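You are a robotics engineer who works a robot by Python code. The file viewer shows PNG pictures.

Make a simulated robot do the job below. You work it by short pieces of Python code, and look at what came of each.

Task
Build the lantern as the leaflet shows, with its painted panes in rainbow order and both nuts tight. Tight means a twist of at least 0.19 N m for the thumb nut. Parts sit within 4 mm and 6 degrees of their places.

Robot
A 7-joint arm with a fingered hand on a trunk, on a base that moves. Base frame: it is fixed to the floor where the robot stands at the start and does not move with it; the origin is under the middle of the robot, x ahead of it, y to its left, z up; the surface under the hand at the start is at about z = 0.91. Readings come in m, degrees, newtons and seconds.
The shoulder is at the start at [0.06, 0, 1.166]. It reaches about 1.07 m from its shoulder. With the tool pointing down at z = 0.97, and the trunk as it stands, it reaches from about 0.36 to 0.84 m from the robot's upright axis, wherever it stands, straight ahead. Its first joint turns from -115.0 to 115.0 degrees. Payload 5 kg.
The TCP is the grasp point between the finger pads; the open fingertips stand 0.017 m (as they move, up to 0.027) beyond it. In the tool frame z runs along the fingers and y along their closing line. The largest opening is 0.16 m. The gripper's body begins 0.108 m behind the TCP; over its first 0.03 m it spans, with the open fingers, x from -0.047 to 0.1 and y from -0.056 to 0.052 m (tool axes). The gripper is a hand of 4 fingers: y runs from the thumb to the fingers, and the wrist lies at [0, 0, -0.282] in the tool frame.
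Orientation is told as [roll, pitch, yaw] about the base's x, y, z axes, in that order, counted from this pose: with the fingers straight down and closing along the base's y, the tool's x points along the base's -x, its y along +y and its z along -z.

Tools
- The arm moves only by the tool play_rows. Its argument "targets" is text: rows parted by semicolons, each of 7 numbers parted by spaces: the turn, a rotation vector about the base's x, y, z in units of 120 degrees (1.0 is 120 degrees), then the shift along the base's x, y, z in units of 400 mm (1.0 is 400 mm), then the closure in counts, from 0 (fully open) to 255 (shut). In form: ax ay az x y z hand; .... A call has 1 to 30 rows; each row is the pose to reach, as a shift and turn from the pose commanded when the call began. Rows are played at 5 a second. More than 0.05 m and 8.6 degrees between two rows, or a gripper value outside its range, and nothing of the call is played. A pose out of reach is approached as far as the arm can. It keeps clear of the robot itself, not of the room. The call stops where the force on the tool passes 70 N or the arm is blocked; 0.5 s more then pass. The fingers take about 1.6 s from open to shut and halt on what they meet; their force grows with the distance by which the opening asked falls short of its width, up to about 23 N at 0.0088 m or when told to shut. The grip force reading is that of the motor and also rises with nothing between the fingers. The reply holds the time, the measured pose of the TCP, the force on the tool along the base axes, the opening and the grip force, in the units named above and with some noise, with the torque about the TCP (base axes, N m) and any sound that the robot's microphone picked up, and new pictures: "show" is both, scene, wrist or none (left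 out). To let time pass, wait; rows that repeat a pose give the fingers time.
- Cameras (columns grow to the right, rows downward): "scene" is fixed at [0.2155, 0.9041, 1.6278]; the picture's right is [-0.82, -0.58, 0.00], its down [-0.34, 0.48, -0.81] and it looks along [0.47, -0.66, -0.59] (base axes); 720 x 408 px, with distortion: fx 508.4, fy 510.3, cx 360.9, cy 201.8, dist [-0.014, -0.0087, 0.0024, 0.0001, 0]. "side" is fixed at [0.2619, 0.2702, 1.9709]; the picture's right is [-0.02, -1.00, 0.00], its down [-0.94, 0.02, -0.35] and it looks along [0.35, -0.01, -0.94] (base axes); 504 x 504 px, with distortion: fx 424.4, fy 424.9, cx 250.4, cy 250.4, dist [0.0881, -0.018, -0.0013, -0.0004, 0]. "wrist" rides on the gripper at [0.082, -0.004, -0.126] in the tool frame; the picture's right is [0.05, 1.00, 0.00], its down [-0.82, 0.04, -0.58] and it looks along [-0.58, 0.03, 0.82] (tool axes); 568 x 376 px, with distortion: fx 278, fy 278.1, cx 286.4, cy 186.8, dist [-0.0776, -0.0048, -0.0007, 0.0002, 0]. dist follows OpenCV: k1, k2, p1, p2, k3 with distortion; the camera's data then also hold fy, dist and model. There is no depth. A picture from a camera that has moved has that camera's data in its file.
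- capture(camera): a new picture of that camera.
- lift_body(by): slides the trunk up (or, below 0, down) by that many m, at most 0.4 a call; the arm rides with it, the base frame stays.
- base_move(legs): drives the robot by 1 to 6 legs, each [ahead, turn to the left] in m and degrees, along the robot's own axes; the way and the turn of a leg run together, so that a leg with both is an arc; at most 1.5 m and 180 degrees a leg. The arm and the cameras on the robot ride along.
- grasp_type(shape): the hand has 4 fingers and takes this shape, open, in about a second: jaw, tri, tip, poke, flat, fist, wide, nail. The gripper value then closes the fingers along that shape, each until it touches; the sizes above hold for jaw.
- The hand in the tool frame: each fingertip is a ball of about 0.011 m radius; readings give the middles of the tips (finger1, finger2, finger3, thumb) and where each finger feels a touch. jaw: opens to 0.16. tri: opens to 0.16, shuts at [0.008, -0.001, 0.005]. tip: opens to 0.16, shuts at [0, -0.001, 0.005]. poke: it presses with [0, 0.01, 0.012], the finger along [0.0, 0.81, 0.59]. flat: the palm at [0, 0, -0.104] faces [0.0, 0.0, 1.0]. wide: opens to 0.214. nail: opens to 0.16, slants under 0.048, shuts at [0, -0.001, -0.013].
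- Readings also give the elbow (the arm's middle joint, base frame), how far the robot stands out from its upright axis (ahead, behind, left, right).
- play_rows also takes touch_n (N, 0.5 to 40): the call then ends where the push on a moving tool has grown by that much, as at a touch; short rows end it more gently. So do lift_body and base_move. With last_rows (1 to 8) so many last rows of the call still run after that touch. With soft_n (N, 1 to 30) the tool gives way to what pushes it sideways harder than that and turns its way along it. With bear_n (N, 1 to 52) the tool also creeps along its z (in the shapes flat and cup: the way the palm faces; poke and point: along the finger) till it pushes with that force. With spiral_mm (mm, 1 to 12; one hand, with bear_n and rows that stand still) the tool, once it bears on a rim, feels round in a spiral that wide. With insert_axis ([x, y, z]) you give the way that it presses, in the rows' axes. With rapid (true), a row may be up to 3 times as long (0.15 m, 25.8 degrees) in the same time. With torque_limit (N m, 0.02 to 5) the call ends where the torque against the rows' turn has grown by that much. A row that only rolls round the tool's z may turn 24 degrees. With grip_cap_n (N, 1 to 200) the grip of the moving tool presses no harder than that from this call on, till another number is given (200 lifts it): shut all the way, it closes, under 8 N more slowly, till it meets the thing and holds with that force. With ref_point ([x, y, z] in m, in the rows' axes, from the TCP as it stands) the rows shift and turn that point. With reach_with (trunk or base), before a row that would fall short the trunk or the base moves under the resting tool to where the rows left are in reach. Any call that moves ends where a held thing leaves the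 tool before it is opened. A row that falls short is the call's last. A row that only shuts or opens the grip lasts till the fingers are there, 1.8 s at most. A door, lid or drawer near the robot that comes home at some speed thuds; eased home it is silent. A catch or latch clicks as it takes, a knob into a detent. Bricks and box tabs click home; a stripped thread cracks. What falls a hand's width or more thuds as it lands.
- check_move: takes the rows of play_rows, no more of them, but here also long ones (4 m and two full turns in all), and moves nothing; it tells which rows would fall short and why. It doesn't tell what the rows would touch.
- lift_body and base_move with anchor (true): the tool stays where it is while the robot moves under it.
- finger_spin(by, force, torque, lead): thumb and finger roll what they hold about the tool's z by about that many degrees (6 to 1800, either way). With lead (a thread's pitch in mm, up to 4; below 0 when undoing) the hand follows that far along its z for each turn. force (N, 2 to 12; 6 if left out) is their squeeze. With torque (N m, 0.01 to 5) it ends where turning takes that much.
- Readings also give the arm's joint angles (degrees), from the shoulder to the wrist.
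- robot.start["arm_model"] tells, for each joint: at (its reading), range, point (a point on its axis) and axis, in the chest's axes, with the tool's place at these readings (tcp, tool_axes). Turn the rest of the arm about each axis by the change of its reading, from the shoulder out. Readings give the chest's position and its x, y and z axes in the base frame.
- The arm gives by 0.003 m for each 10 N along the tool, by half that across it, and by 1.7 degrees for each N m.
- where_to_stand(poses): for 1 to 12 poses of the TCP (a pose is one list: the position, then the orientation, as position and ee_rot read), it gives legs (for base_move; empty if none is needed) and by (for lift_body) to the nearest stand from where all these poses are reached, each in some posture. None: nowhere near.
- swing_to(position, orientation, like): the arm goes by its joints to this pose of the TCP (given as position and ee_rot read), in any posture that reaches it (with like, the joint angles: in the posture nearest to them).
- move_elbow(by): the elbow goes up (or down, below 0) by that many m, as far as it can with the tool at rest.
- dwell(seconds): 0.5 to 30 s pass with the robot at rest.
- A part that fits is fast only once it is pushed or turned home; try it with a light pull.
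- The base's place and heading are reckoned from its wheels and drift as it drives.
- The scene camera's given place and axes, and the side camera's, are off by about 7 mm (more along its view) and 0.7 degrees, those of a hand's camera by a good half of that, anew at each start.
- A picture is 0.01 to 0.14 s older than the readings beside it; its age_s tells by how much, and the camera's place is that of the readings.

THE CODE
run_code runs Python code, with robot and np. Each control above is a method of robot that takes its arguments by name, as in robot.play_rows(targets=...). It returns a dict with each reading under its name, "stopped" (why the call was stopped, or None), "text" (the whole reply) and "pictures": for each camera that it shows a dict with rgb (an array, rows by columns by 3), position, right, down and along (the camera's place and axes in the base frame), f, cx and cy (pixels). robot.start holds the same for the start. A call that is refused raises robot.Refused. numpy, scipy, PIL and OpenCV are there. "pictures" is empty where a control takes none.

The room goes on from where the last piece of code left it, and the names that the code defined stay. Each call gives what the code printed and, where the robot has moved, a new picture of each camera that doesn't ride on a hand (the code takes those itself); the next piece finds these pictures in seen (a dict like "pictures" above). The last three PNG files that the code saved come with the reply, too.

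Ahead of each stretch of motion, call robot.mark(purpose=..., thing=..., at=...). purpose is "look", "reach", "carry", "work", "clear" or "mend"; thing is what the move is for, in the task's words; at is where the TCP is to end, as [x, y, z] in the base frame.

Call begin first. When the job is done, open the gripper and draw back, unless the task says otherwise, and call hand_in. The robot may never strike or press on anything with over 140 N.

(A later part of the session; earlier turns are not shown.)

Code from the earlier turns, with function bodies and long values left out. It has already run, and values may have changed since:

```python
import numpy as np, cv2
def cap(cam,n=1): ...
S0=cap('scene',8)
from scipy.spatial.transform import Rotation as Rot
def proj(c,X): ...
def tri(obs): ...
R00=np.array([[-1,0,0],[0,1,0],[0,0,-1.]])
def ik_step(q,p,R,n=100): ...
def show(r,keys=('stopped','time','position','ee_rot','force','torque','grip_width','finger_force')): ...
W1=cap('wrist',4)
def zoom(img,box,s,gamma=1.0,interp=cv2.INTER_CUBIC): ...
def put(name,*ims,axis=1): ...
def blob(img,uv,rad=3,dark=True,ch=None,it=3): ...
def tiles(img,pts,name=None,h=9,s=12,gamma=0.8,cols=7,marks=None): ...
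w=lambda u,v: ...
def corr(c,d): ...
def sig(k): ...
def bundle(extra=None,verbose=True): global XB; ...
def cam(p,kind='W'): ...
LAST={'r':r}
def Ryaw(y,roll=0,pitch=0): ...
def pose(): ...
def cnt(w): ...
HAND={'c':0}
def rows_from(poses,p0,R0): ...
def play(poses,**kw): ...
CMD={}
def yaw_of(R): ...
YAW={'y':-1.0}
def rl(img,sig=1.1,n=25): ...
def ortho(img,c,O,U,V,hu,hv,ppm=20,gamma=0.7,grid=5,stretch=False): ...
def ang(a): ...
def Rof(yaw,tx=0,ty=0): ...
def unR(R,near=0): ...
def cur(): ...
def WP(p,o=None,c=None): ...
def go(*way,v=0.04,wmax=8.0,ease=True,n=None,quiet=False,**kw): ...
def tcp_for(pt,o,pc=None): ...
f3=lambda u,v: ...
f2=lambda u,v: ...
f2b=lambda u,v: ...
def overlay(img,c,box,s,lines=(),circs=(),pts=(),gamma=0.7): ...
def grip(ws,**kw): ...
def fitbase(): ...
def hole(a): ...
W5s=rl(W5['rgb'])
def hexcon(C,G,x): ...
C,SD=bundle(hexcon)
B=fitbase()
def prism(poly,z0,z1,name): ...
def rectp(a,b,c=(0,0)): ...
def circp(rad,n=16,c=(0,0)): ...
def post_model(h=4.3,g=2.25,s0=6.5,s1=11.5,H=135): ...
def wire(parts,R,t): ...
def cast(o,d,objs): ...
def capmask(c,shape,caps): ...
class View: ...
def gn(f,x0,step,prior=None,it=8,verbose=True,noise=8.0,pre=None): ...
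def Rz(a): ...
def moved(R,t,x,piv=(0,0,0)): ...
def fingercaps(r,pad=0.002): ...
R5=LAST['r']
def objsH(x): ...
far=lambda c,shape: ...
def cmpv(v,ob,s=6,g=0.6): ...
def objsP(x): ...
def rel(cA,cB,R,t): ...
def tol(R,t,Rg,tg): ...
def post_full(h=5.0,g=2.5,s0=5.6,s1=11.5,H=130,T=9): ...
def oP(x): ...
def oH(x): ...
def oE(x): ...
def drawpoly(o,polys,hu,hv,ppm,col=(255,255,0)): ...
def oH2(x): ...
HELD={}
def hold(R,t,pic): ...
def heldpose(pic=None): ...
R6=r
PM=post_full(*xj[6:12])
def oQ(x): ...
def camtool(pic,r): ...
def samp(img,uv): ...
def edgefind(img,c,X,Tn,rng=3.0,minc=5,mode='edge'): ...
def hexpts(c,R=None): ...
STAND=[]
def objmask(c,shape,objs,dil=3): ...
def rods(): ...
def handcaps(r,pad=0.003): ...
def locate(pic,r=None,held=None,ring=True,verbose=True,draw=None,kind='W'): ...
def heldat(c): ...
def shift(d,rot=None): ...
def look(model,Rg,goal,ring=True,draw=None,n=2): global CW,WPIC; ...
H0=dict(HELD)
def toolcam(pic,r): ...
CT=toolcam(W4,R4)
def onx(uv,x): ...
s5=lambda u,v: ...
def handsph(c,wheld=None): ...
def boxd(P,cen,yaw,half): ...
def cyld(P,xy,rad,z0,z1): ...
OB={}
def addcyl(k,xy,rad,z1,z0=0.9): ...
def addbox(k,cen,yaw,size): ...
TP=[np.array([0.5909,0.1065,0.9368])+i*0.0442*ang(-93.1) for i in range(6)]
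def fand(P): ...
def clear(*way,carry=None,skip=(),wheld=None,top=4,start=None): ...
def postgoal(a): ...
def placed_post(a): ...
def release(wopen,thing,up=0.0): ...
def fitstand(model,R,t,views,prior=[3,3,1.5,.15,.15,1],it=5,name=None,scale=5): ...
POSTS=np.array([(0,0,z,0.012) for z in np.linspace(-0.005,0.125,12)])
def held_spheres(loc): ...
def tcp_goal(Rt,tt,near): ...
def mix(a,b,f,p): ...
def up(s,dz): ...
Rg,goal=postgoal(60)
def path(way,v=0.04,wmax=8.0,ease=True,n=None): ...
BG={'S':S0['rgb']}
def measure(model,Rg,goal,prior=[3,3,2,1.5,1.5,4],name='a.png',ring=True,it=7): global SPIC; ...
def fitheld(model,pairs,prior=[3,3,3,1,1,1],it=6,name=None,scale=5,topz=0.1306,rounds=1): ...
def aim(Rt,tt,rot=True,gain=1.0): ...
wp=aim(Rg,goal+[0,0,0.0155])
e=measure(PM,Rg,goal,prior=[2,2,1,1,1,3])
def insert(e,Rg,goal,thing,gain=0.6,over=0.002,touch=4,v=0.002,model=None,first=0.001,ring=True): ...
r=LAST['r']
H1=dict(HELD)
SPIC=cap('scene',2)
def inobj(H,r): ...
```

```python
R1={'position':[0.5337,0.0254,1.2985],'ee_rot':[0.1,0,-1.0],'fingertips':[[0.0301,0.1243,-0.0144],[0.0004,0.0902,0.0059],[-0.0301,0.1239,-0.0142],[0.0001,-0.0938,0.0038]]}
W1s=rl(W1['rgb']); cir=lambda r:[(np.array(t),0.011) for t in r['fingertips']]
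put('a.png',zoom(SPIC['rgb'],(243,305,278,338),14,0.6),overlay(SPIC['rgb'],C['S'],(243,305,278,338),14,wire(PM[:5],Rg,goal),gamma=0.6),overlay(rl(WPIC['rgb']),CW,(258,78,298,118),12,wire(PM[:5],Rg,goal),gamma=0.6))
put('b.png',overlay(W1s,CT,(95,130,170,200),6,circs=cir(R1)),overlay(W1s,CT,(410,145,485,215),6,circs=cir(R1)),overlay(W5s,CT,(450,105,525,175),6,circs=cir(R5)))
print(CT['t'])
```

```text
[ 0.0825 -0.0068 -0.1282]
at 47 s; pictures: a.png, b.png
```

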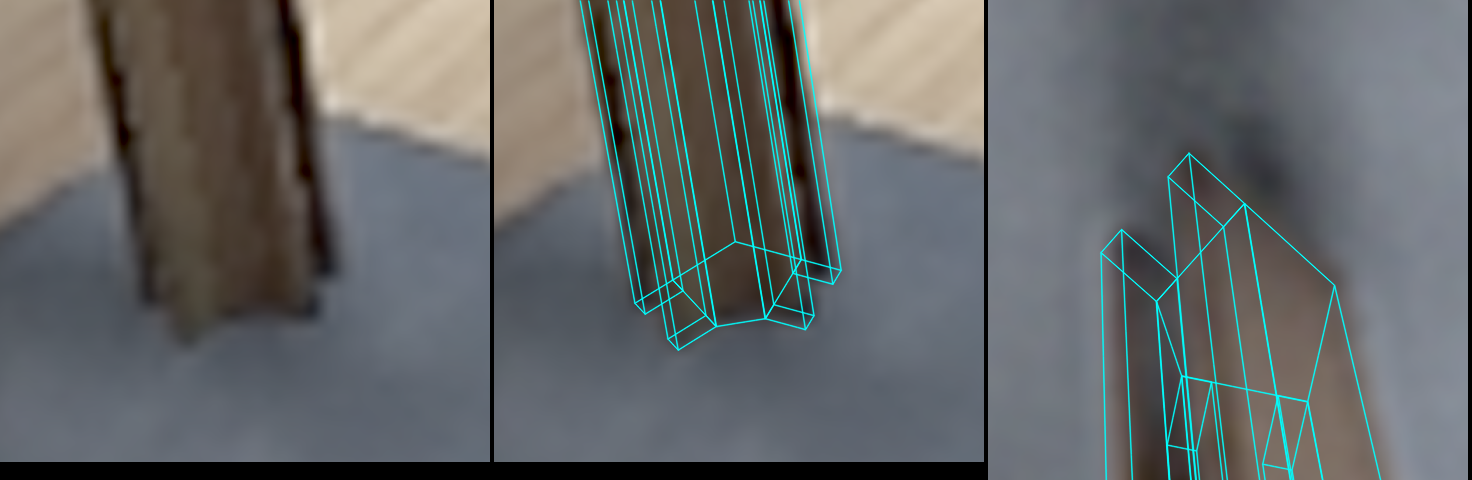

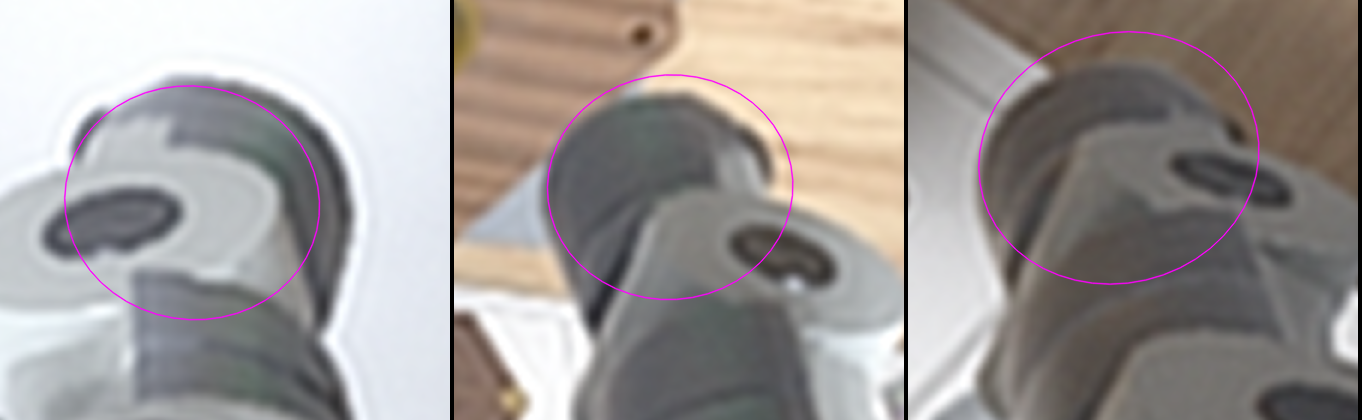

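```python
FOFF=np.array([-0.0021,0,0.003])
r=go(shift([0,0,-0.003]),v=0.001,ease=False,touch_n=7)
look(PM,Rg,goal); SPIC=cap('scene',2); fitheld(PM[:5],[(WPIC,CW,r,CW,None),(SPIC,C['S'],r,CW,BG['S'])],prior=[2,2,2,1,1,3]); print('seat',tol(*heldat(CW),Rg,goal).round(2))
```

```text
{'stopped': None, 'time': 48.5, 'position': [0.7063, 0.5182, 1.0488], 'ee_rot': [4.1, 2.7, -152.3], 'force': [0.3, -0.5, 6.8], 'torque': [0.02, -0.01, -0.01], 'grip_width': 0.0134, 'finger_force': 15.6}
locate: n 52 holes [240] med err 0.09 d [ 2.5 -0.8 -0.6] [-0.03 -0.02 -0.28]
offset [-0.94 -0.19  0.85 -0.53  1.   -0.18]
fit [-0.07 -0.08  0.44  0.06  0.09  0.07] sd [0.02 0.04 0.1  0.04 0.03 0.1 ] rms 3.39 it 5
seat [-1.12 -0.2   1.29 -0.47  1.09 -0.12]
at 48 s; pictures: scene, side
```

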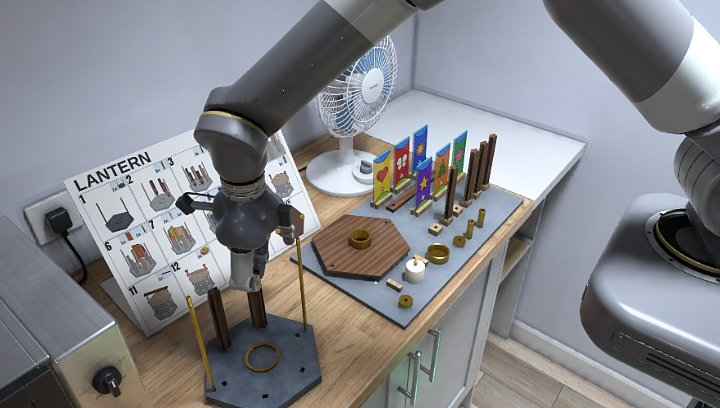

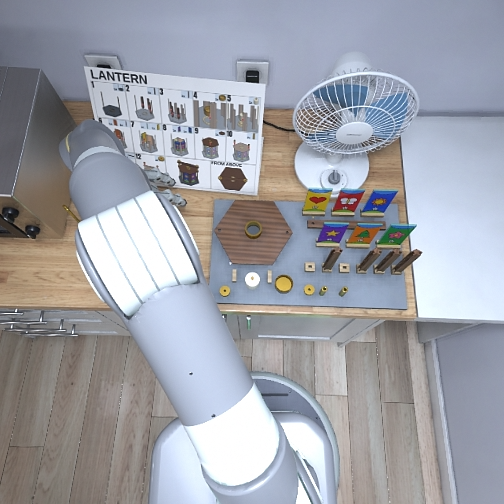

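```python
def wing_grasp(Opost,yawpost,sg,s=9.7,zg=118,tx=-3.8):
    wv=Rz(yawpost)@[-0.5,0.866*sg,0]; o=(yawpost-90+30*sg,tx,0)
    mid=Opost+wv*s*1e-3+[0,0,zg*1e-3]
    return np.r_[mid-Rof(*o)@(np.array([0,-0.0016,0.004])+FOFF),o,cnt(0.036)]
release(0.034,'second post'); placed_post(60)
g=wing_grasp(TP[1],-3.1,1); s=cur(); print(g)
way=[up(s,0.045),mix(s,g,0.1,[0.715,0.49,1.15]),mix(s,g,0.3,[0.70,0.40,1.17]),mix(s,g,0.9,[0.61,0.14,1.15]),up(g,0.06),up(g,0.035),g]
if clear(*way,skip=[])>0.0:
    robot.mark(purpose='reach',thing='third post',at=list(map(float,g[:3])))
    r=go(*way,ease='soft',v=0.045)
    Wg=cap('wrist',2); Sg=cap('scene',2); cg=cam(Wg); BG['S']=Sg['rgb']
    def expect(g,R,t,c):
        Rt=Rof(*g[3:6]); Q=c['R']@CT['R'].T@Rt.T; return Q@R, c['t']+Q@(t-(g[:3]+Rt@CT['t']))
    Re,te=expect(g,Rz(-3.1),TP[1],cg)
    put('a.png',overlay(rl(Wg['rgb']),cg,(235,70,345,220),6,wire(PM[:5],Re,te),gamma=0.55),overlay(Sg['rgb'],C['S'],(200,260,300,360),7,wire(PM[:1],*postgoal(60))+wire(PM[:1],*postgoal(120)),gamma=0.8))
```

```text
[  0.5842   0.0734   1.0619 -63.1     -3.8      0.     198.    ]
clear: hand-post60 7mm @0.00 [0.0, 28.0, 6.0]; hand-tp1 8mm @0.98 [0.0, 29.0, 6.0]; hand-post120 27mm @0.00 [0.0, -40.0, -16.0]; hand-pur 32mm @0.99 [0.0, 44.0, -12.0]
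{'stopped': None, 'time': 54.8, 'position': [0.5832, 0.0727, 1.0619], 'ee_rot': [3.9, 0.1, -63.2], 'force': [-0.2, 0.0, 1.7], 'torque': [0.01, 0.01, -0.02], 'grip_width': 0.0342, 'finger_force': 0.1}
at 55 s; pictures: scene, side, a.png
```

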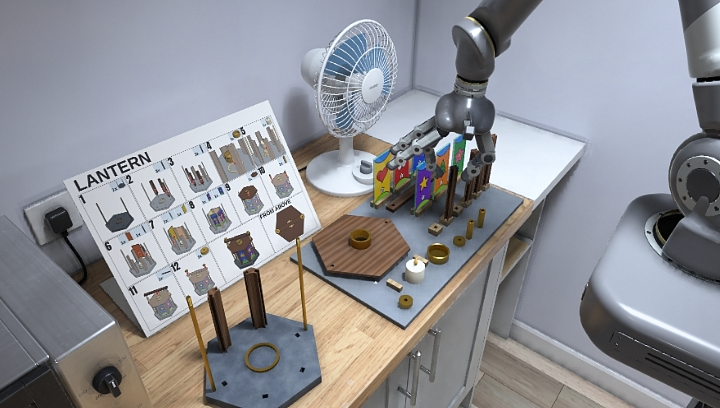

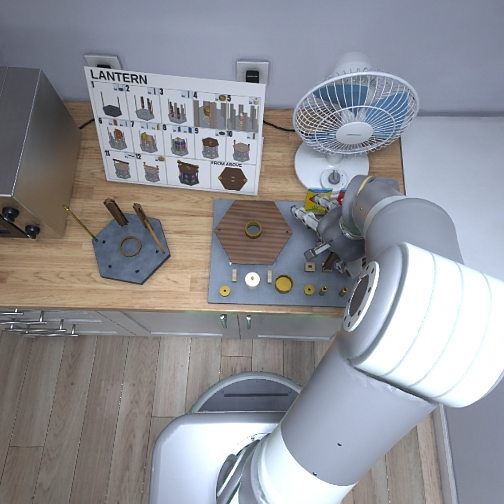

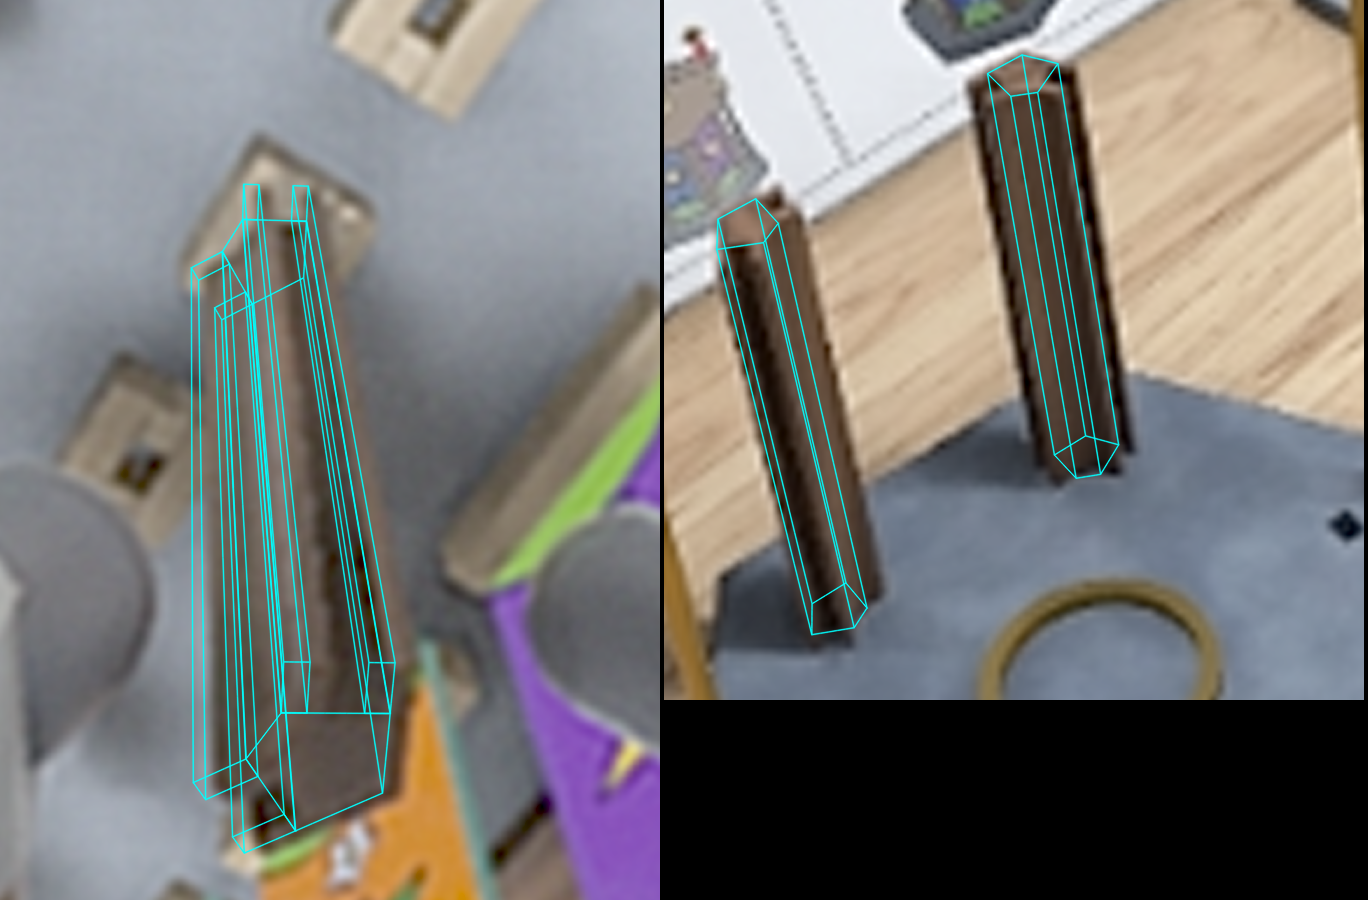

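```python
def centre_post(name=None):
    Rf,tf=fitstand(PM[:5],Re,te,[(Wg,cg,LAST['r'],None,None)],prior=[3,3,0.7,.1,.1,1],it=6,name=name)
    d=(tf+Rf@[0,0,0.12])-(te+Re@[0,0,0.12]); print('off (tool mm)',(Rof(*cur()[3:6]).T@d*1e3).round(2)); return Rf,tf,d
Rf,tf,d=centre_post('a.png')
def close_on(d,ws=(0.03,0.024,0.016,0.008,0.0,0.0),**kw):
    p=CMD['p']+d*[1,1,0]; R=CMD['R']
    r=play([(p,R,cnt(x)) for x in ws],**kw); show(r); print(r['fingertips'],r.get('touch')); return r
if np.linalg.norm(d)<0.004:
    r=close_on(d); del OB['tp1']
    HELD['R'],HELD['t']=cg['R'].T@Re,cg['R'].T@(te-cg['t']); HW=dict(HELD)
    Wc=cap('wrist',2); cc=cam(Wc)
    put('b.png',overlay(rl(Wc['rgb']),cc,(235,70,345,220),6,wire(PM[:5],*heldat(cc)),gamma=0.55))
```

```text
fit [ 2.37  0.75 -0.1   0.12 -0.2   0.55] sd [0.09 0.13 0.19 0.05 0.04 0.15] rms 3.23 it 5
off (tool mm) [-0.54  1.93  0.23]
{'stopped': None, 'time': 57.9, 'position': [0.5857, 0.0738, 1.0624], 'ee_rot': [3.9, 0.0, -63.2], 'force': [0.5, -0.2, -0.1], 'torque': [-0.02, -0.01, 0.02], 'grip_width': 0.0097, 'finger_force': 16.0}
[[0.0301, 0.1012, 0.0016], [-0.0003, 0.0111, 0.0054], [-0.0307, 0.1008, 0.0021], [-0.0006, -0.0161, 0.003]] [None, [0.0005, 0.0029, 0.0041], None, [-0.0006, -0.0064, 0.0035]]
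at 58 s; pictures: scene, side, a.png, b.png
```

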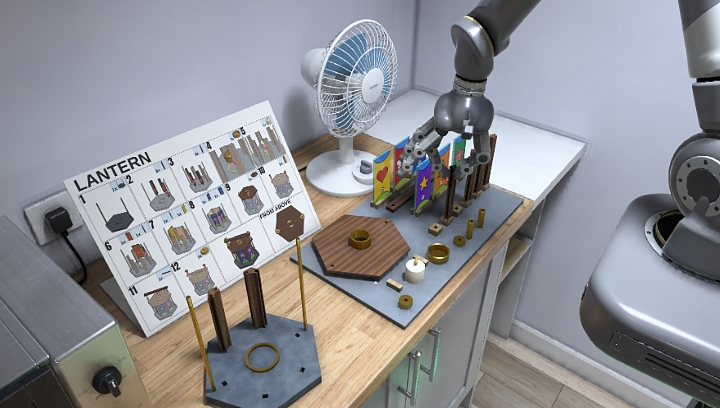

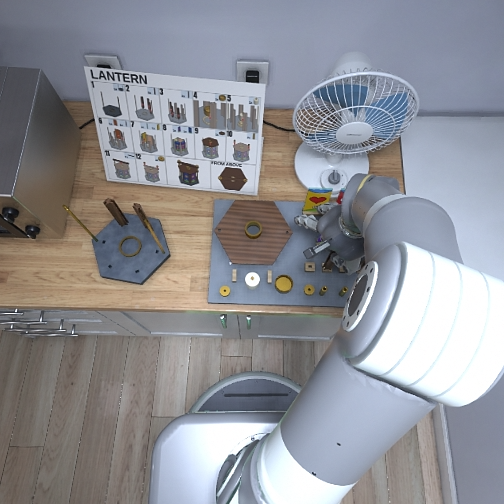

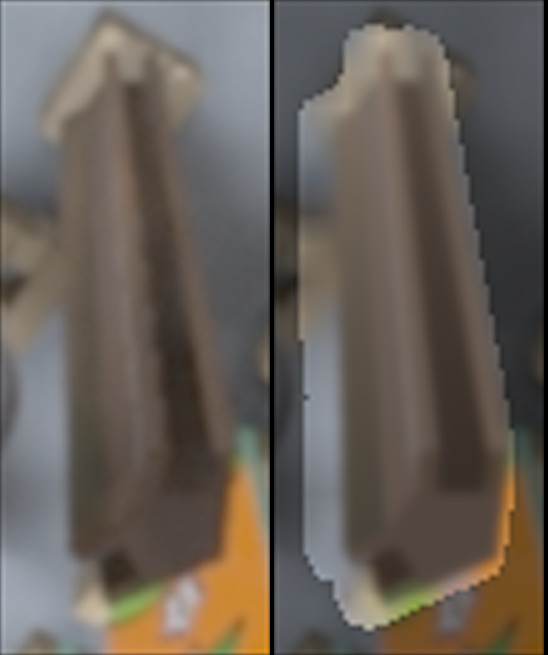

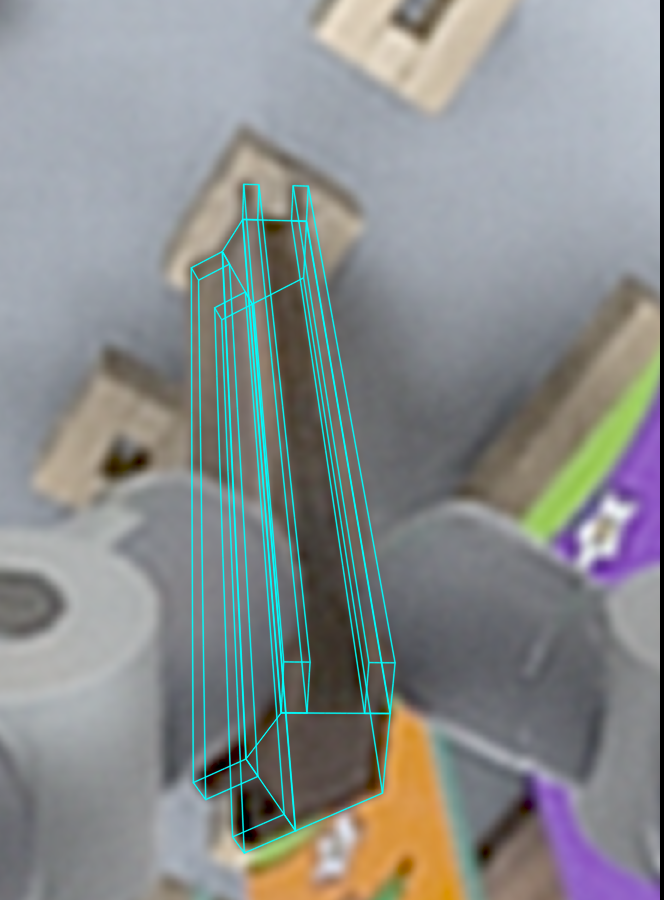

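```python
_hs=handsph
def handsph(c,wheld=None):
    S=_hs(c,wheld); S[:,:3]+=FOFF; return S
def side(s,dx=0,dy=0): s=np.array(s); s[:3]+=Rz(s[3])@[-dx,dy,0]; return s
Rg,goal=postgoal(0); s=cur(); g=tcp_goal(Rg,goal,-162); print(g)
way=[up(s,0.06),mix(s,g,0.05,[0.59,0.10,1.15]),mix(s,g,0.4,[0.64,0.28,1.175]),mix(s,g,0.9,[0.675,0.45,1.175]),mix(s,g,1,[0.672,0.50,1.17]),up(side(g,0.008),0.11),up(side(g,0.008),0.05),up(side(g,0.003),0.022),up(g,0.017)]
clear(*way,carry=held_spheres(POSTS),wheld=8,skip=[('held','base'),('held','table')],top=6)
print(robot.check_move(targets=rows_from([(x[:3],Rof(*x[3:6]),255) for x in way],CMD['p'],CMD['R']))['text'])
```

```text
[   0.655     0.5013    1.054  -162.4164   -3.8       0.      255.    ]
clear: held-rod0 2mm @0.99 [-12.0, -10.0, 130.0]; hand-rod0 4mm @0.99 [-2.0, 15.0, 9.0]; hand-pur 19mm @0.00 [-32.0, 97.0, 7.0]; held-post60 30mm @0.82 [-12.0, -10.0, 130.0]; hand-post60 34mm @0.98 [-2.0, -17.0, 7.0]; held-spA 51mm @0.00 [-12.0, -10.0, 130.0]
every row is in reach
fingertips at the last pose, as now bent (base frame): [[0.713, 0.414, 1.076], [0.657, 0.49, 1.067], [0.655, 0.397, 1.076], [0.649, 0.516, 1.067]]
at 58 s; pictures: scene, side
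```

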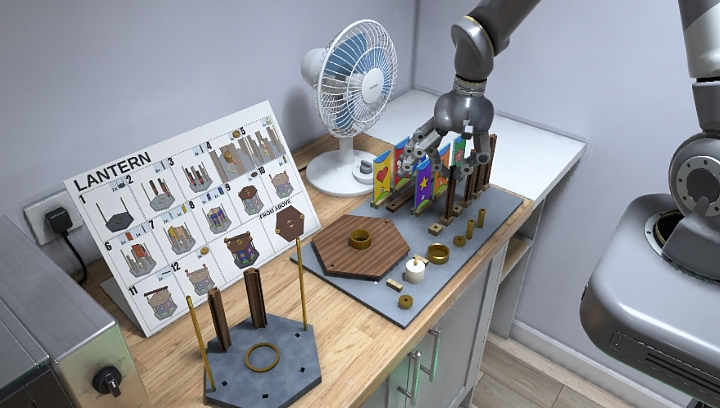

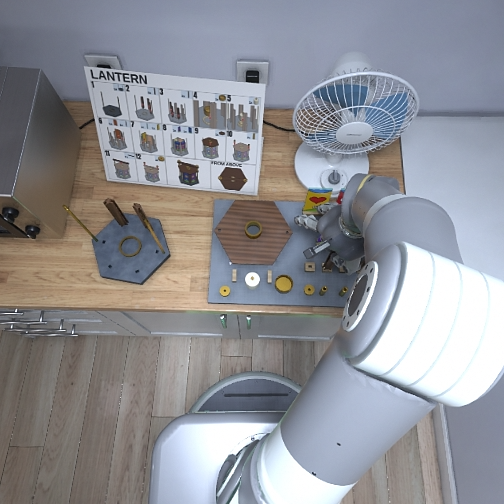

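```python
robot.mark(purpose='carry',thing='third post',at=list(map(float,g[:3])))
r=go(*way[:-2],up(side(g,0.004),0.019),ease='soft',v=0.045); print(r['touch'])
e=measure(PM,Rg,goal,prior=[3,3,2,1.5,1.5,4])
```

```text
{'stopped': None, 'time': 62.9, 'position': [0.6565, 0.5024, 1.0731], 'ee_rot': [3.9, 0.2, -162.5], 'force': [1.4, 0.5, 0.6], 'torque': [-0.01, 0.0, -0.02], 'grip_width': 0.0096, 'finger_force': 16.1}
[None, [0.0003, 0.0042, 0.0039], None, [0.0, -0.0062, 0.0045]]
locate: n 66 holes [180, 240] med err 0.10 d [ 2.7 -1.6 -1.2] [-0.03  0.06 -0.18]
offset [-0.99  4.28 19.68  0.2   0.03  0.03]
fit [-0.79 -0.04 -0.18  0.04  0.87  0.27] sd [0.02 0.03 0.05 0.03 0.02 0.09] rms 4.87 it 4
measured [-2.77  4.29 19.51  0.24  0.9   0.3 ]
at 63 s; pictures: scene, side, a.png
```

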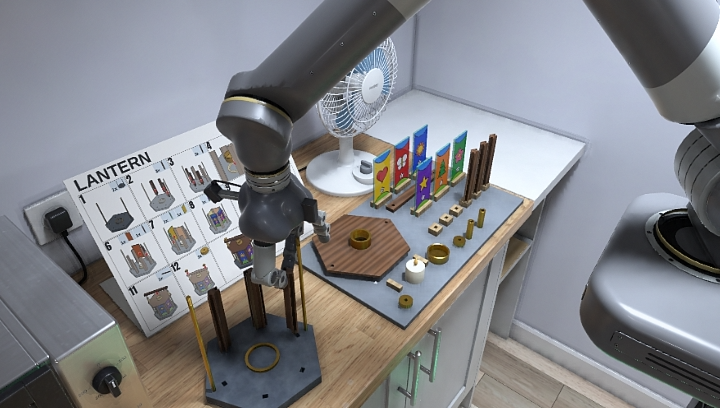

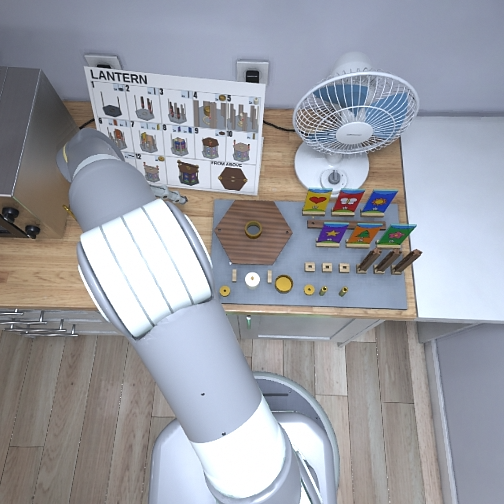

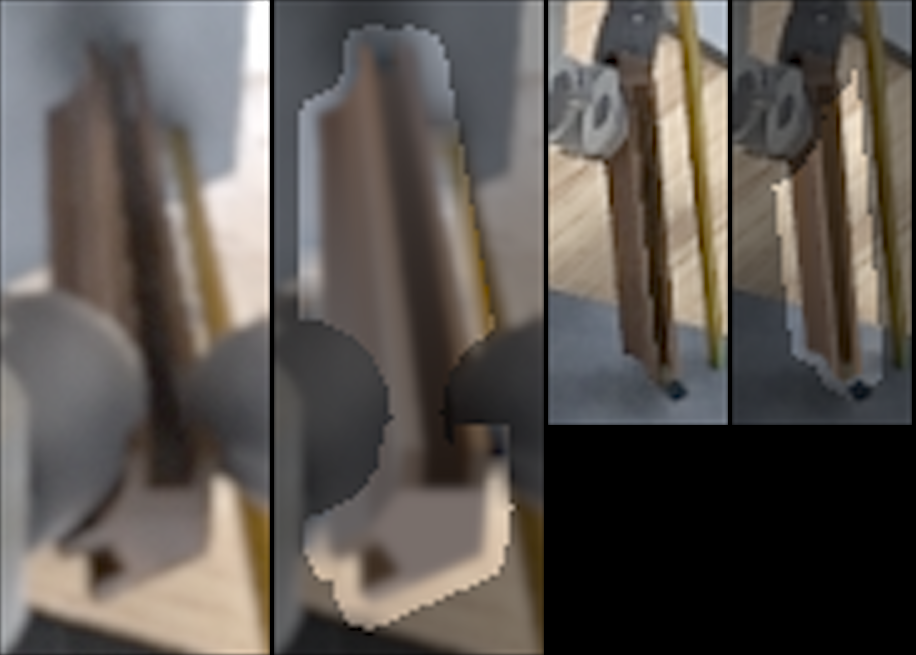

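```python
def fitheld(model,pairs,prior=[3,3,3,1,1,1],it=6,name=None,scale=5,topz=0.1306,rounds=1,step=[.3,.3,.5,.2,.2,1.5],top=True):
    for rd in range(rounds):
        H0=(HELD['R'],HELD['t']); VO=[]
        for pic,c,rr,cw,bg in pairs:
            o=lambda x,cw=cw:[(model,*moved(cw['R']@H0[0],cw['R']@H0[1]+cw['t'],x,(0,0,topz/2)))]
            ob=o(np.zeros(6)); sh=pic['rgb'].shape
            Rt=cw['R']@CT['R'].T; pt=cw['t']-Rt@CT['t']+Rt@FOFF
            rr=dict(position=pt,ee_rot=Rot.from_matrix(Rt@R00.T).as_euler('xyz',degrees=True),fingertips=rr['fingertips'])
            ex=capmask(c,sh,handcaps(rr,0.002 if bg is None else 0.002))
            dist=lambda t_:np.linalg.norm((t_-c['t'])[:2]); others=rods()+STAND
            front=[q for q in others if dist(q[2])<dist(ob[0][2])]
            if bg is None:
                if top: ex&=~objmask(c,sh,[([dict(P,z=(P['z'][1]-0.001,P['z'][1])) for P in model if P['name']!='tenon'],*ob[0][1:])],1)
                ex|=objmask(c,sh,front,2)|(objmask(c,sh,others,2)&~objmask(c,sh,ob,0))
                v=View(pic['rgb'],c,ob,1.15,excl=ex,margin=4,cell=6,ss=3)
            else:
                ex|=objmask(c,sh,front,1)
                v=View(pic['rgb'],c,ob,0.42,bg=bg,excl=ex,wt=0.8,margin=3)
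            VO.append((v,o))
        x,_=gn(lambda x:np.concatenate([v.res(o(x)) for v,o in VO]),np.zeros(6),step,prior=prior,it=it,pre=lambda x:[v.reweight(o(x),10) for v,o in VO])
        HELD['R'],HELD['t']=moved(*H0,x,(0,0,topz/2))
    if name: put(name,*[i for v,o in VO for i in cmpv(v,o(x),scale)])
    return x
def ovl(model,name='b.png',s1=6,s2=9,R=None,t=None):
    if R is None: R,t=heldat(CW)
    L=wire(model,R,t); V=np.concatenate(L); ims=[]
    for img,c,s in((rl(WPIC['rgb']),CW,s1),(SPIC['rgb'],C['S'],s2)):
        uv=proj(c,V); box=(*np.maximum(np.floor(uv.min(0)).astype(int)-8,0),*(np.ceil(uv.max(0)).astype(int)+8)); ims.append(overlay(img,c,box,s,L,gamma=0.6))
    put(name,*ims)
fitheld(PM,[(WPIC,CW,r,CW,None),(SPIC,C['S'],r,CW,BG['S'])],prior=[2,2,2,1,1,3],rounds=2)
e=tol(*heldat(CW),Rg,goal); print(e.round(2)); ovl(PM)
```

```text
fit [ 0.21  0.15 -0.14  0.27 -0.04  0.44] sd [0.02 0.03 0.05 0.03 0.02 0.11] rms 4.1 it 4
fit [0. 0. 0. 0. 0. 0.] sd [0.02 0.03 0.05 0.03 0.02 0.1 ] rms 4.1 it 4
[-2.52  4.76 19.37  0.52  0.85  0.74]
at 63 s; pictures: b.png
```

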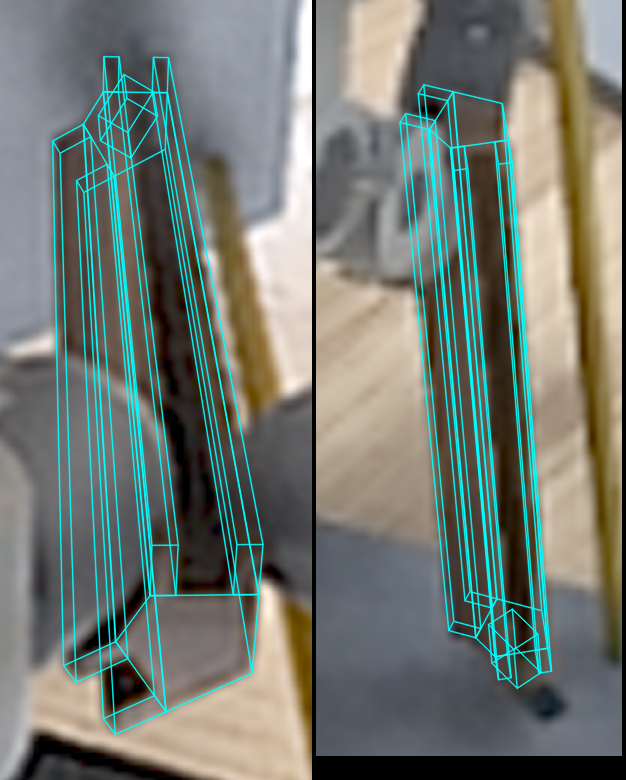

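```python
wp=aim(Rg,goal+[0,0,0.015]); print(wp-cur())
r=go(wp,n=3,ease=False)
e=measure(PM,Rg,goal,prior=[1,1,1,.5,.5,2],name=None)
```

```text
[-0.0037 -0.     -0.0045 -0.6764 -0.4849 -0.8734  0.    ]
{'stopped': None, 'time': 63.9, 'position': [0.655, 0.5022, 1.0706], 'ee_rot': [4.3, -0.6, -163.0], 'force': [-0.1, 0.0, -0.2], 'torque': [-0.02, -0.01, -0.01], 'grip_width': 0.0096, 'finger_force': 16.1}
locate: n 67 holes [180, 240, 300] med err 0.11 d [ 2.  -2.2 -1.3] [-0.09  0.03 -0.06]
offset [-0.02  0.42 15.41 -0.2  -0.05  0.11]
fit [ 0.04  0.17  0.34 -0.   -0.09  0.52] sd [0.02 0.03 0.05 0.03 0.02 0.1 ] rms 3.75 it 4
measured [ 0.12  0.59 15.74 -0.2  -0.15  0.63]
at 64 s; pictures: scene, side
```

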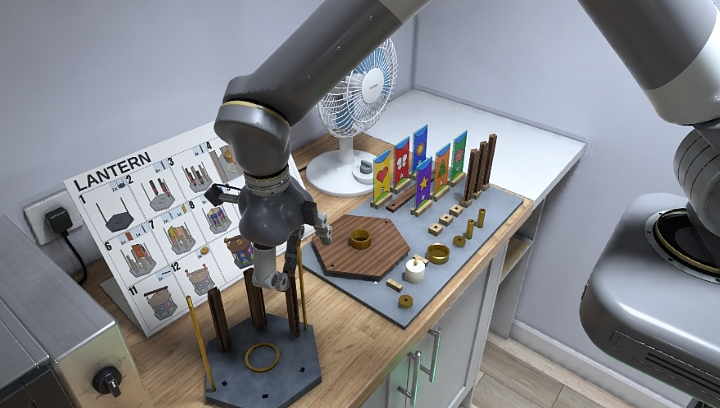

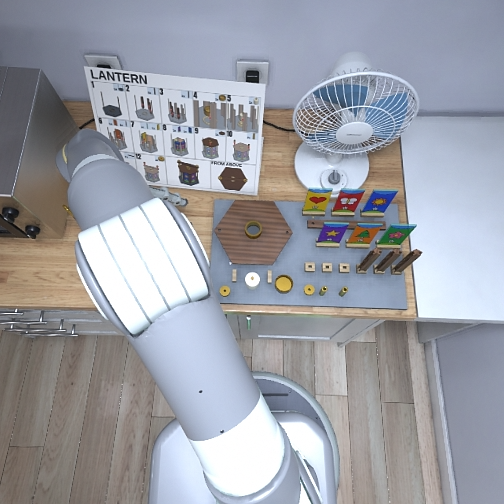

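```python
e2=insert(e,Rg,goal,'third post',over=0.003,touch=5)
```

```text
{'stopped': "stopped in row 10: the force on the tool changed by as much as was asked; the commanded pose now lies on the row's line, as far along as the tool got", 'time': 66.4, 'position': [0.6548, 0.5031, 1.0542], 'ee_rot': [4.3, -0.6, -163.0], 'force': [-0.1, 0.0, 1.2], 'torque': [0.01, -0.01, -0.01], 'grip_width': 0.0098, 'finger_force': 16.0}
locate: n 59 holes [180, 240] med err 0.10 d [ 2.5 -1.  -1.4] [-0.06  0.01 -0.12]
offset [-0.36  0.6   1.74 -0.21  0.01  0.68]
at 66 s; pictures: scene, side
```

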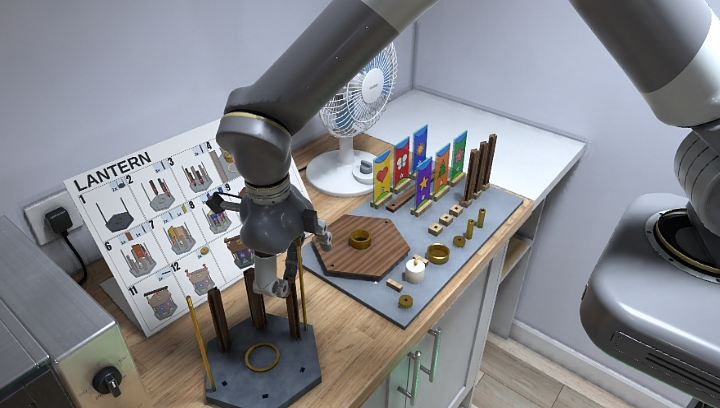

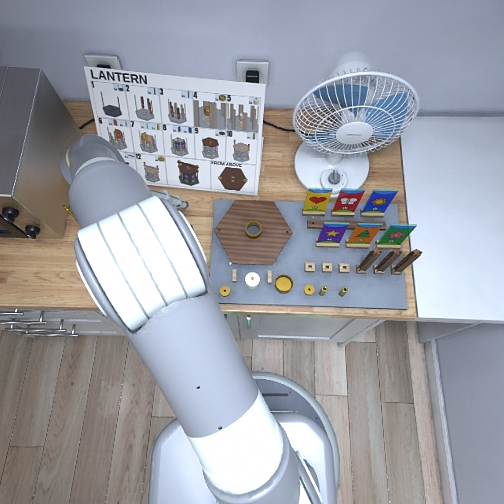

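```python
SPIC=cap('scene',3); r=LAST['r']
def scene_post(a,pic,r=None,prior=[.15,.15,3,1,1,1]):
    R,t=postgoal(a); o=lambda x:[(PM[:5],*moved(R,t,x))]; c=C['S']
    ex=capmask(c,pic['rgb'].shape,handcaps(r,0.003)) if r else np.zeros(pic['rgb'].shape[:2],bool)
    ex|=objmask(c,ex.shape,[q for q in rods()+STAND if 0.005<np.linalg.norm((q[2]-t)[:2]) and np.linalg.norm((q[2]-c['t'])[:2])<np.linalg.norm((t-c['t'])[:2])],1)
    v=View(pic['rgb'],c,o(np.zeros(6)),0.42,bg=S0['rgb'],excl=ex,margin=3)
    x,_=gn(lambda x:v.res(o(x)),np.zeros(6),[.3,.3,.5,.2,.2,1.5],prior=prior,it=6,pre=lambda x:v.reweight(o(x),10)); return x
for a in(120,60): scene_post(a,Sg)
scene_post(0,SPIC,r)
put('a.png',zoom(SPIC['rgb'],(278,315,313,348),14,0.6),overlay(SPIC['rgb'],C['S'],(278,315,313,348),14,wire(PM[:5],Rg,goal),gamma=0.6))
```

```text
fit [0.02 0.02 0.04 0.32 0.23 0.12] sd [0.05 0.06 0.1  0.03 0.03 0.09] rms 4.91 it 4
fit [-0.21 -0.02  0.94 -0.03  0.25  0.14] sd [0.06 0.03 0.08 0.02 0.04 0.13] rms 4.91 it 4
fit [-0.07 -0.06 -1.65 -0.07 -0.55  1.02] sd [0.05 0.07 0.18 0.05 0.04 0.17] rms 4.81 it 4
at 66 s; pictures: a.png
```

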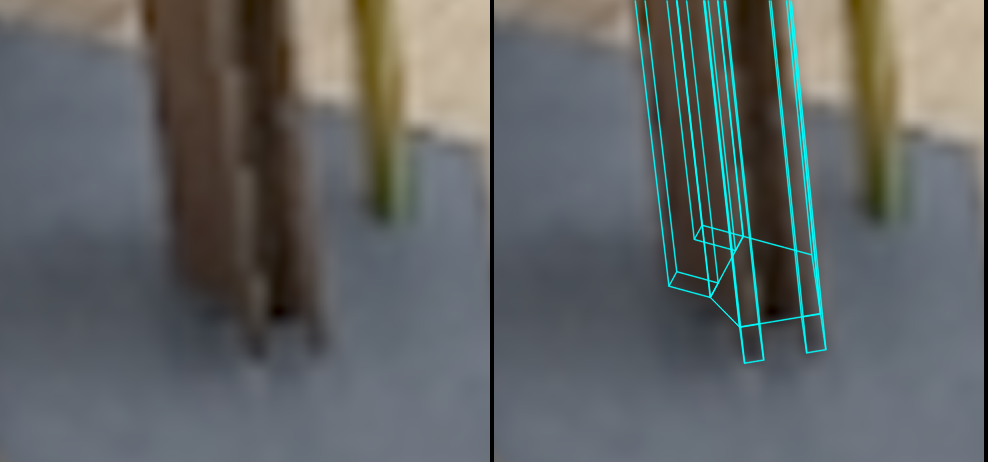

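```python
kn,ek=tri([(C['S'],np.array([107.,381])),(C['D'],np.array([10.,214]))]); print('knob',kn,ek)
addbox('oven',[0.86,0.742+0.2,1.035],-3,(0.34,0.4,0.26)); addcyl('knobs',kn,0.025,1.12)
def wing_grasp(Opost,yawpost,sg,s=9.7,zg=118,tx=-3.8,flip=False,w=0.036):
    wv=Rz(yawpost)@[-0.5,0.866*sg,0]; o=(yawpost-90+30*sg-180*flip,tx,0)
    mid=Opost+wv*s*1e-3+[0,0,zg*1e-3]
    return np.r_[mid-Rof(*o)@(np.array([0,-0.0016,0.004])+FOFF),o,cnt(w)]
placed_post(0)
for a,sg,fl in((180,1,0),(180,-1,0),(180,1,1),(180,-1,1),(240,1,0),(240,-1,0),(240,1,1),(300,1,0)):
    g=wing_grasp(postgoal(a)[1],B[3]+a,sg,flip=fl,w=0.028); g0=g.copy(); g0[6]=255
    print(a,sg,fl,round(g[3]),end=' '); clear(g,start=g0,wheld=8,top=3)
```

```text
knob [0.6784 0.7837 1.1001] [ 0.4985  0.3298 -0.3899 -0.9868]
180 1 0 18 clear: hand-knobs -6mm @0.00 [-32.0, 123.0, -11.0]; hand-oven 6mm @0.00 [-32.0, 105.0, -27.0]; hand-rod180 8mm @0.00 [-2.0, 25.0, 9.0]
180 -1 0 -42 clear: hand-oven -7mm @0.00 [28.0, 123.0, -11.0]; hand-rod180 8mm @0.00 [-2.0, 25.0, 9.0]; hand-knobs 37mm @0.00 [28.0, 105.0, -27.0]
180 1 1 -162 clear: hand-post60 4mm @0.00 [28.0, 123.0, -11.0]; hand-rod180 6mm @0.00 [-2.0, -27.0, 7.0]; hand-post0 10mm @0.00 [-32.0, 123.0, -11.0]
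180 -1 1 -222 clear: hand-rod180 6mm @0.00 [-2.0, -27.0, 7.0]; hand-post0 10mm @0.00 [28.0, 123.0, -11.0]; hand-rod0 30mm @0.00 [28.0, 123.0, -11.0]
240 1 0 78 clear: hand-rod180 37mm @0.00 [-22.0, -26.0, -131.0]; hand-post120 45mm @0.00 [-2.0, -60.0, -48.0]; hand-rod0 49mm @0.00 [80.0, -4.0, -123.0]
240 -1 0 18 clear: hand-rod180 30mm @0.00 [-32.0, 39.0, -98.0]; hand-post0 45mm @0.00 [-2.0, -60.0, -48.0]; hand-knobs 45mm @0.00 [-32.0, 123.0, -11.0]
240 1 1 -102 clear: hand-post120 4mm @0.00 [28.0, 123.0, -11.0]; hand-post60 10mm @0.00 [-32.0, 123.0, -11.0]; hand-rod180 14mm @0.00 [28.0, 65.0, -69.0]
300 1 0 138 clear: hand-rod0 26mm @0.00 [80.0, -4.0, -123.0]; hand-post0 40mm @0.00 [-2.0, -27.0, 7.0]; hand-rod180 58mm @0.00 [-2.0, -60.0, -48.0]
at 66 s; pictures: none, as the robot has not moved
```

```python
def chk(way):
    t=robot.check_move(targets=rows_from(path([cur()]+list(way),0.08,14,False)[:30],CMD['p'],CMD['R']))['text']; print(t.split('\nfingertips')[0]); return t.startswith('every')
def expect(g,R,t,c):
    Rt=Rof(*g[3:6]); Q=c['R']@CT['R'].T@Rt.T; return Q@R, c['t']+Q@(t-(g[:3]+Rt@CT['t']))
def view_post(g,i):
    global Wg,Sg,cg,Re,te
    Wg=cap('wrist',2); Sg=cap('scene',2); cg=cam(Wg); BG['S']=Sg['rgb']
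    Re,te=expect(g,Rz(-3.1),TP[i],cg); Rf,tf,d=centre_post()
    put('a.png',overlay(rl(Wg['rgb']),cg,(235,70,345,220),5,wire(PM[:5],Rf,tf),gamma=0.55)); return d
s=cur(); s[6]=cnt(0.028)
g=wing_grasp(TP[5],-3.1,-1,flip=True); print(g)
s1=side(s,0.006)
way=[up(side(s,0.004),0.012),up(s1,0.04),up(s1,0.115),mix(s,g,0.15,[0.645,0.43,1.185]),mix(s,g,0.92,[0.58,-0.06,1.15]),up(g,0.06),up(g,0.035),g]
ok=clear(*way,start=s,top=5)>0.002 and chk(way)
if ok:
    release(0.028,'third post')
    robot.mark(purpose='reach',thing='fourth post',at=list(map(float,g[:3])))
    r=go(*way,ease='soft',v=0.047,wmax=8.4); print(r['joint angles'])
    d=view_post(g,5)
```

```text
[   0.5716   -0.1234    1.0619 -303.1      -3.8       0.      198.    ]
clear: hand-post0 3mm @0.00 [-2.0, 25.0, 9.0]; hand-tp5 6mm @0.98 [-2.0, -31.0, 7.0]; hand-rod0 8mm @0.00 [-2.0, 25.0, 9.0]; hand-tp4 22mm @0.98 [-2.0, 29.0, 9.0]; hand-grn 32mm @0.99 [-2.0, -40.0, -13.0]
every row is in reach
{'stopped': None, 'time': 73.6, 'position': [0.57, -0.1236, 1.0618], 'ee_rot': [3.6, -0.2, 56.6], 'force': [-0.1, -0.1, -0.4], 'torque': [-0.03, -0.01, -0.02], 'grip_width': 0.035, 'finger_force': 0.1}
[18.3, 42.7, -29.8, 95.7, 8.2, 61.1, 137.8]
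fit [-0.39 -0.61  2.86 -0.85  0.33 -1.41] sd [0.07 0.14 0.23 0.05 0.03 0.15] rms 3.08 it 5
off (tool mm) [-1.17  0.48 -2.82]
at 74 s; pictures: scene, side, a.png
```

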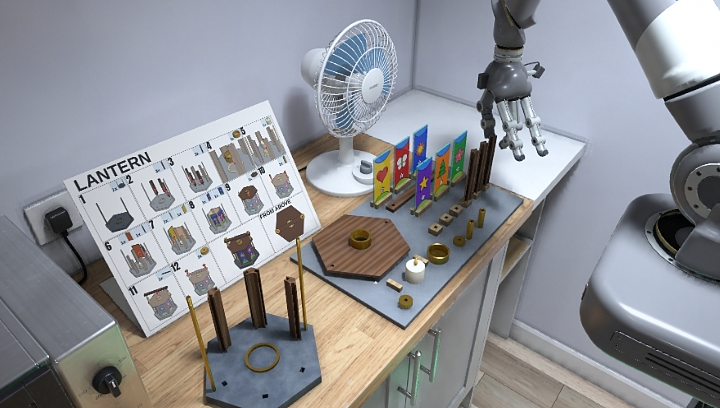

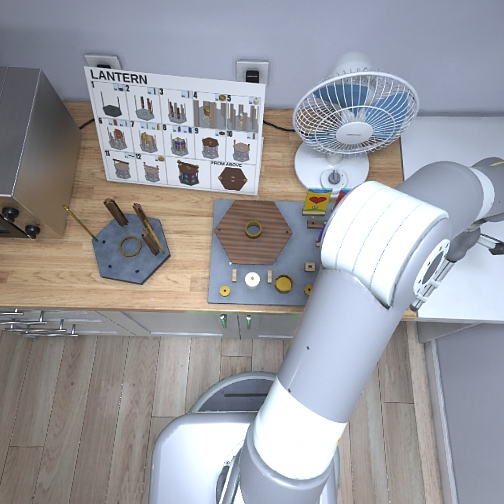

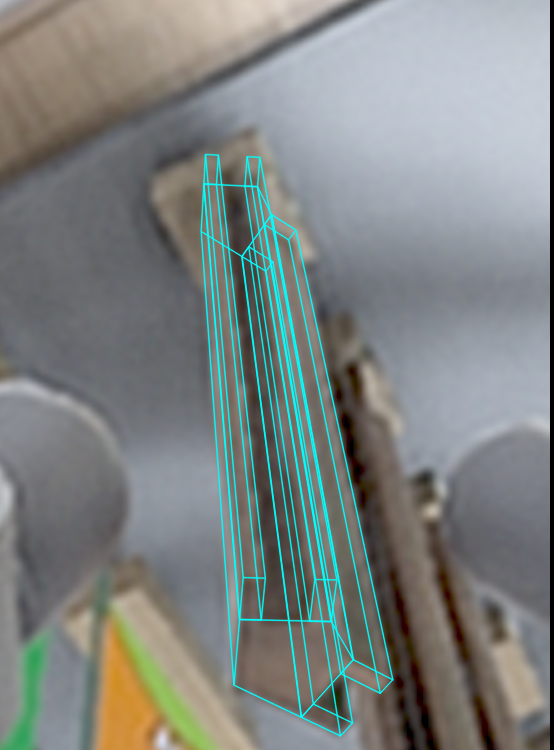

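```python
def centre_post(name=None):
    Rf,tf=fitstand(PM[:5],Re,te,[(Wg,cg,LAST['r'],None,None)],prior=[3,3,0.05,.04,.04,0.3],it=6,name=name)
    d=(tf+Rf@[0,0,0.12])-(te+Re@[0,0,0.12]); print('off (tool mm)',(Rof(*cur()[3:6]).T@d*1e3).round(2)); return Rf,tf,d
Rf,tf,d=centre_post()
put('a.png',overlay(rl(Wg['rgb']),cg,(235,70,345,260),5,wire(PM[:5],Rf,tf)+wire(PM[:1],Rf,tf+TP[4]-TP[5])+wire(PM[:1],Rf,tf+TP[3]-TP[5]),gamma=0.55),overlay(Sg['rgb'],C['S'],(460,110,530,200),9,wire(PM[:1],Rz(-3.1),TP[5]),circs=[(pose()[0]+pose()[1]@np.array(t),0.011) for t in r['fingertips']]))
```

```text
fit [ 0.45  1.89  0.05 -0.23  0.08 -0.22] sd [0.06 0.08 0.05 0.03 0.03 0.14] rms 3.36 it 5
off (tool mm) [-2.37  0.65 -0.01]
at 74 s; pictures: a.png
```

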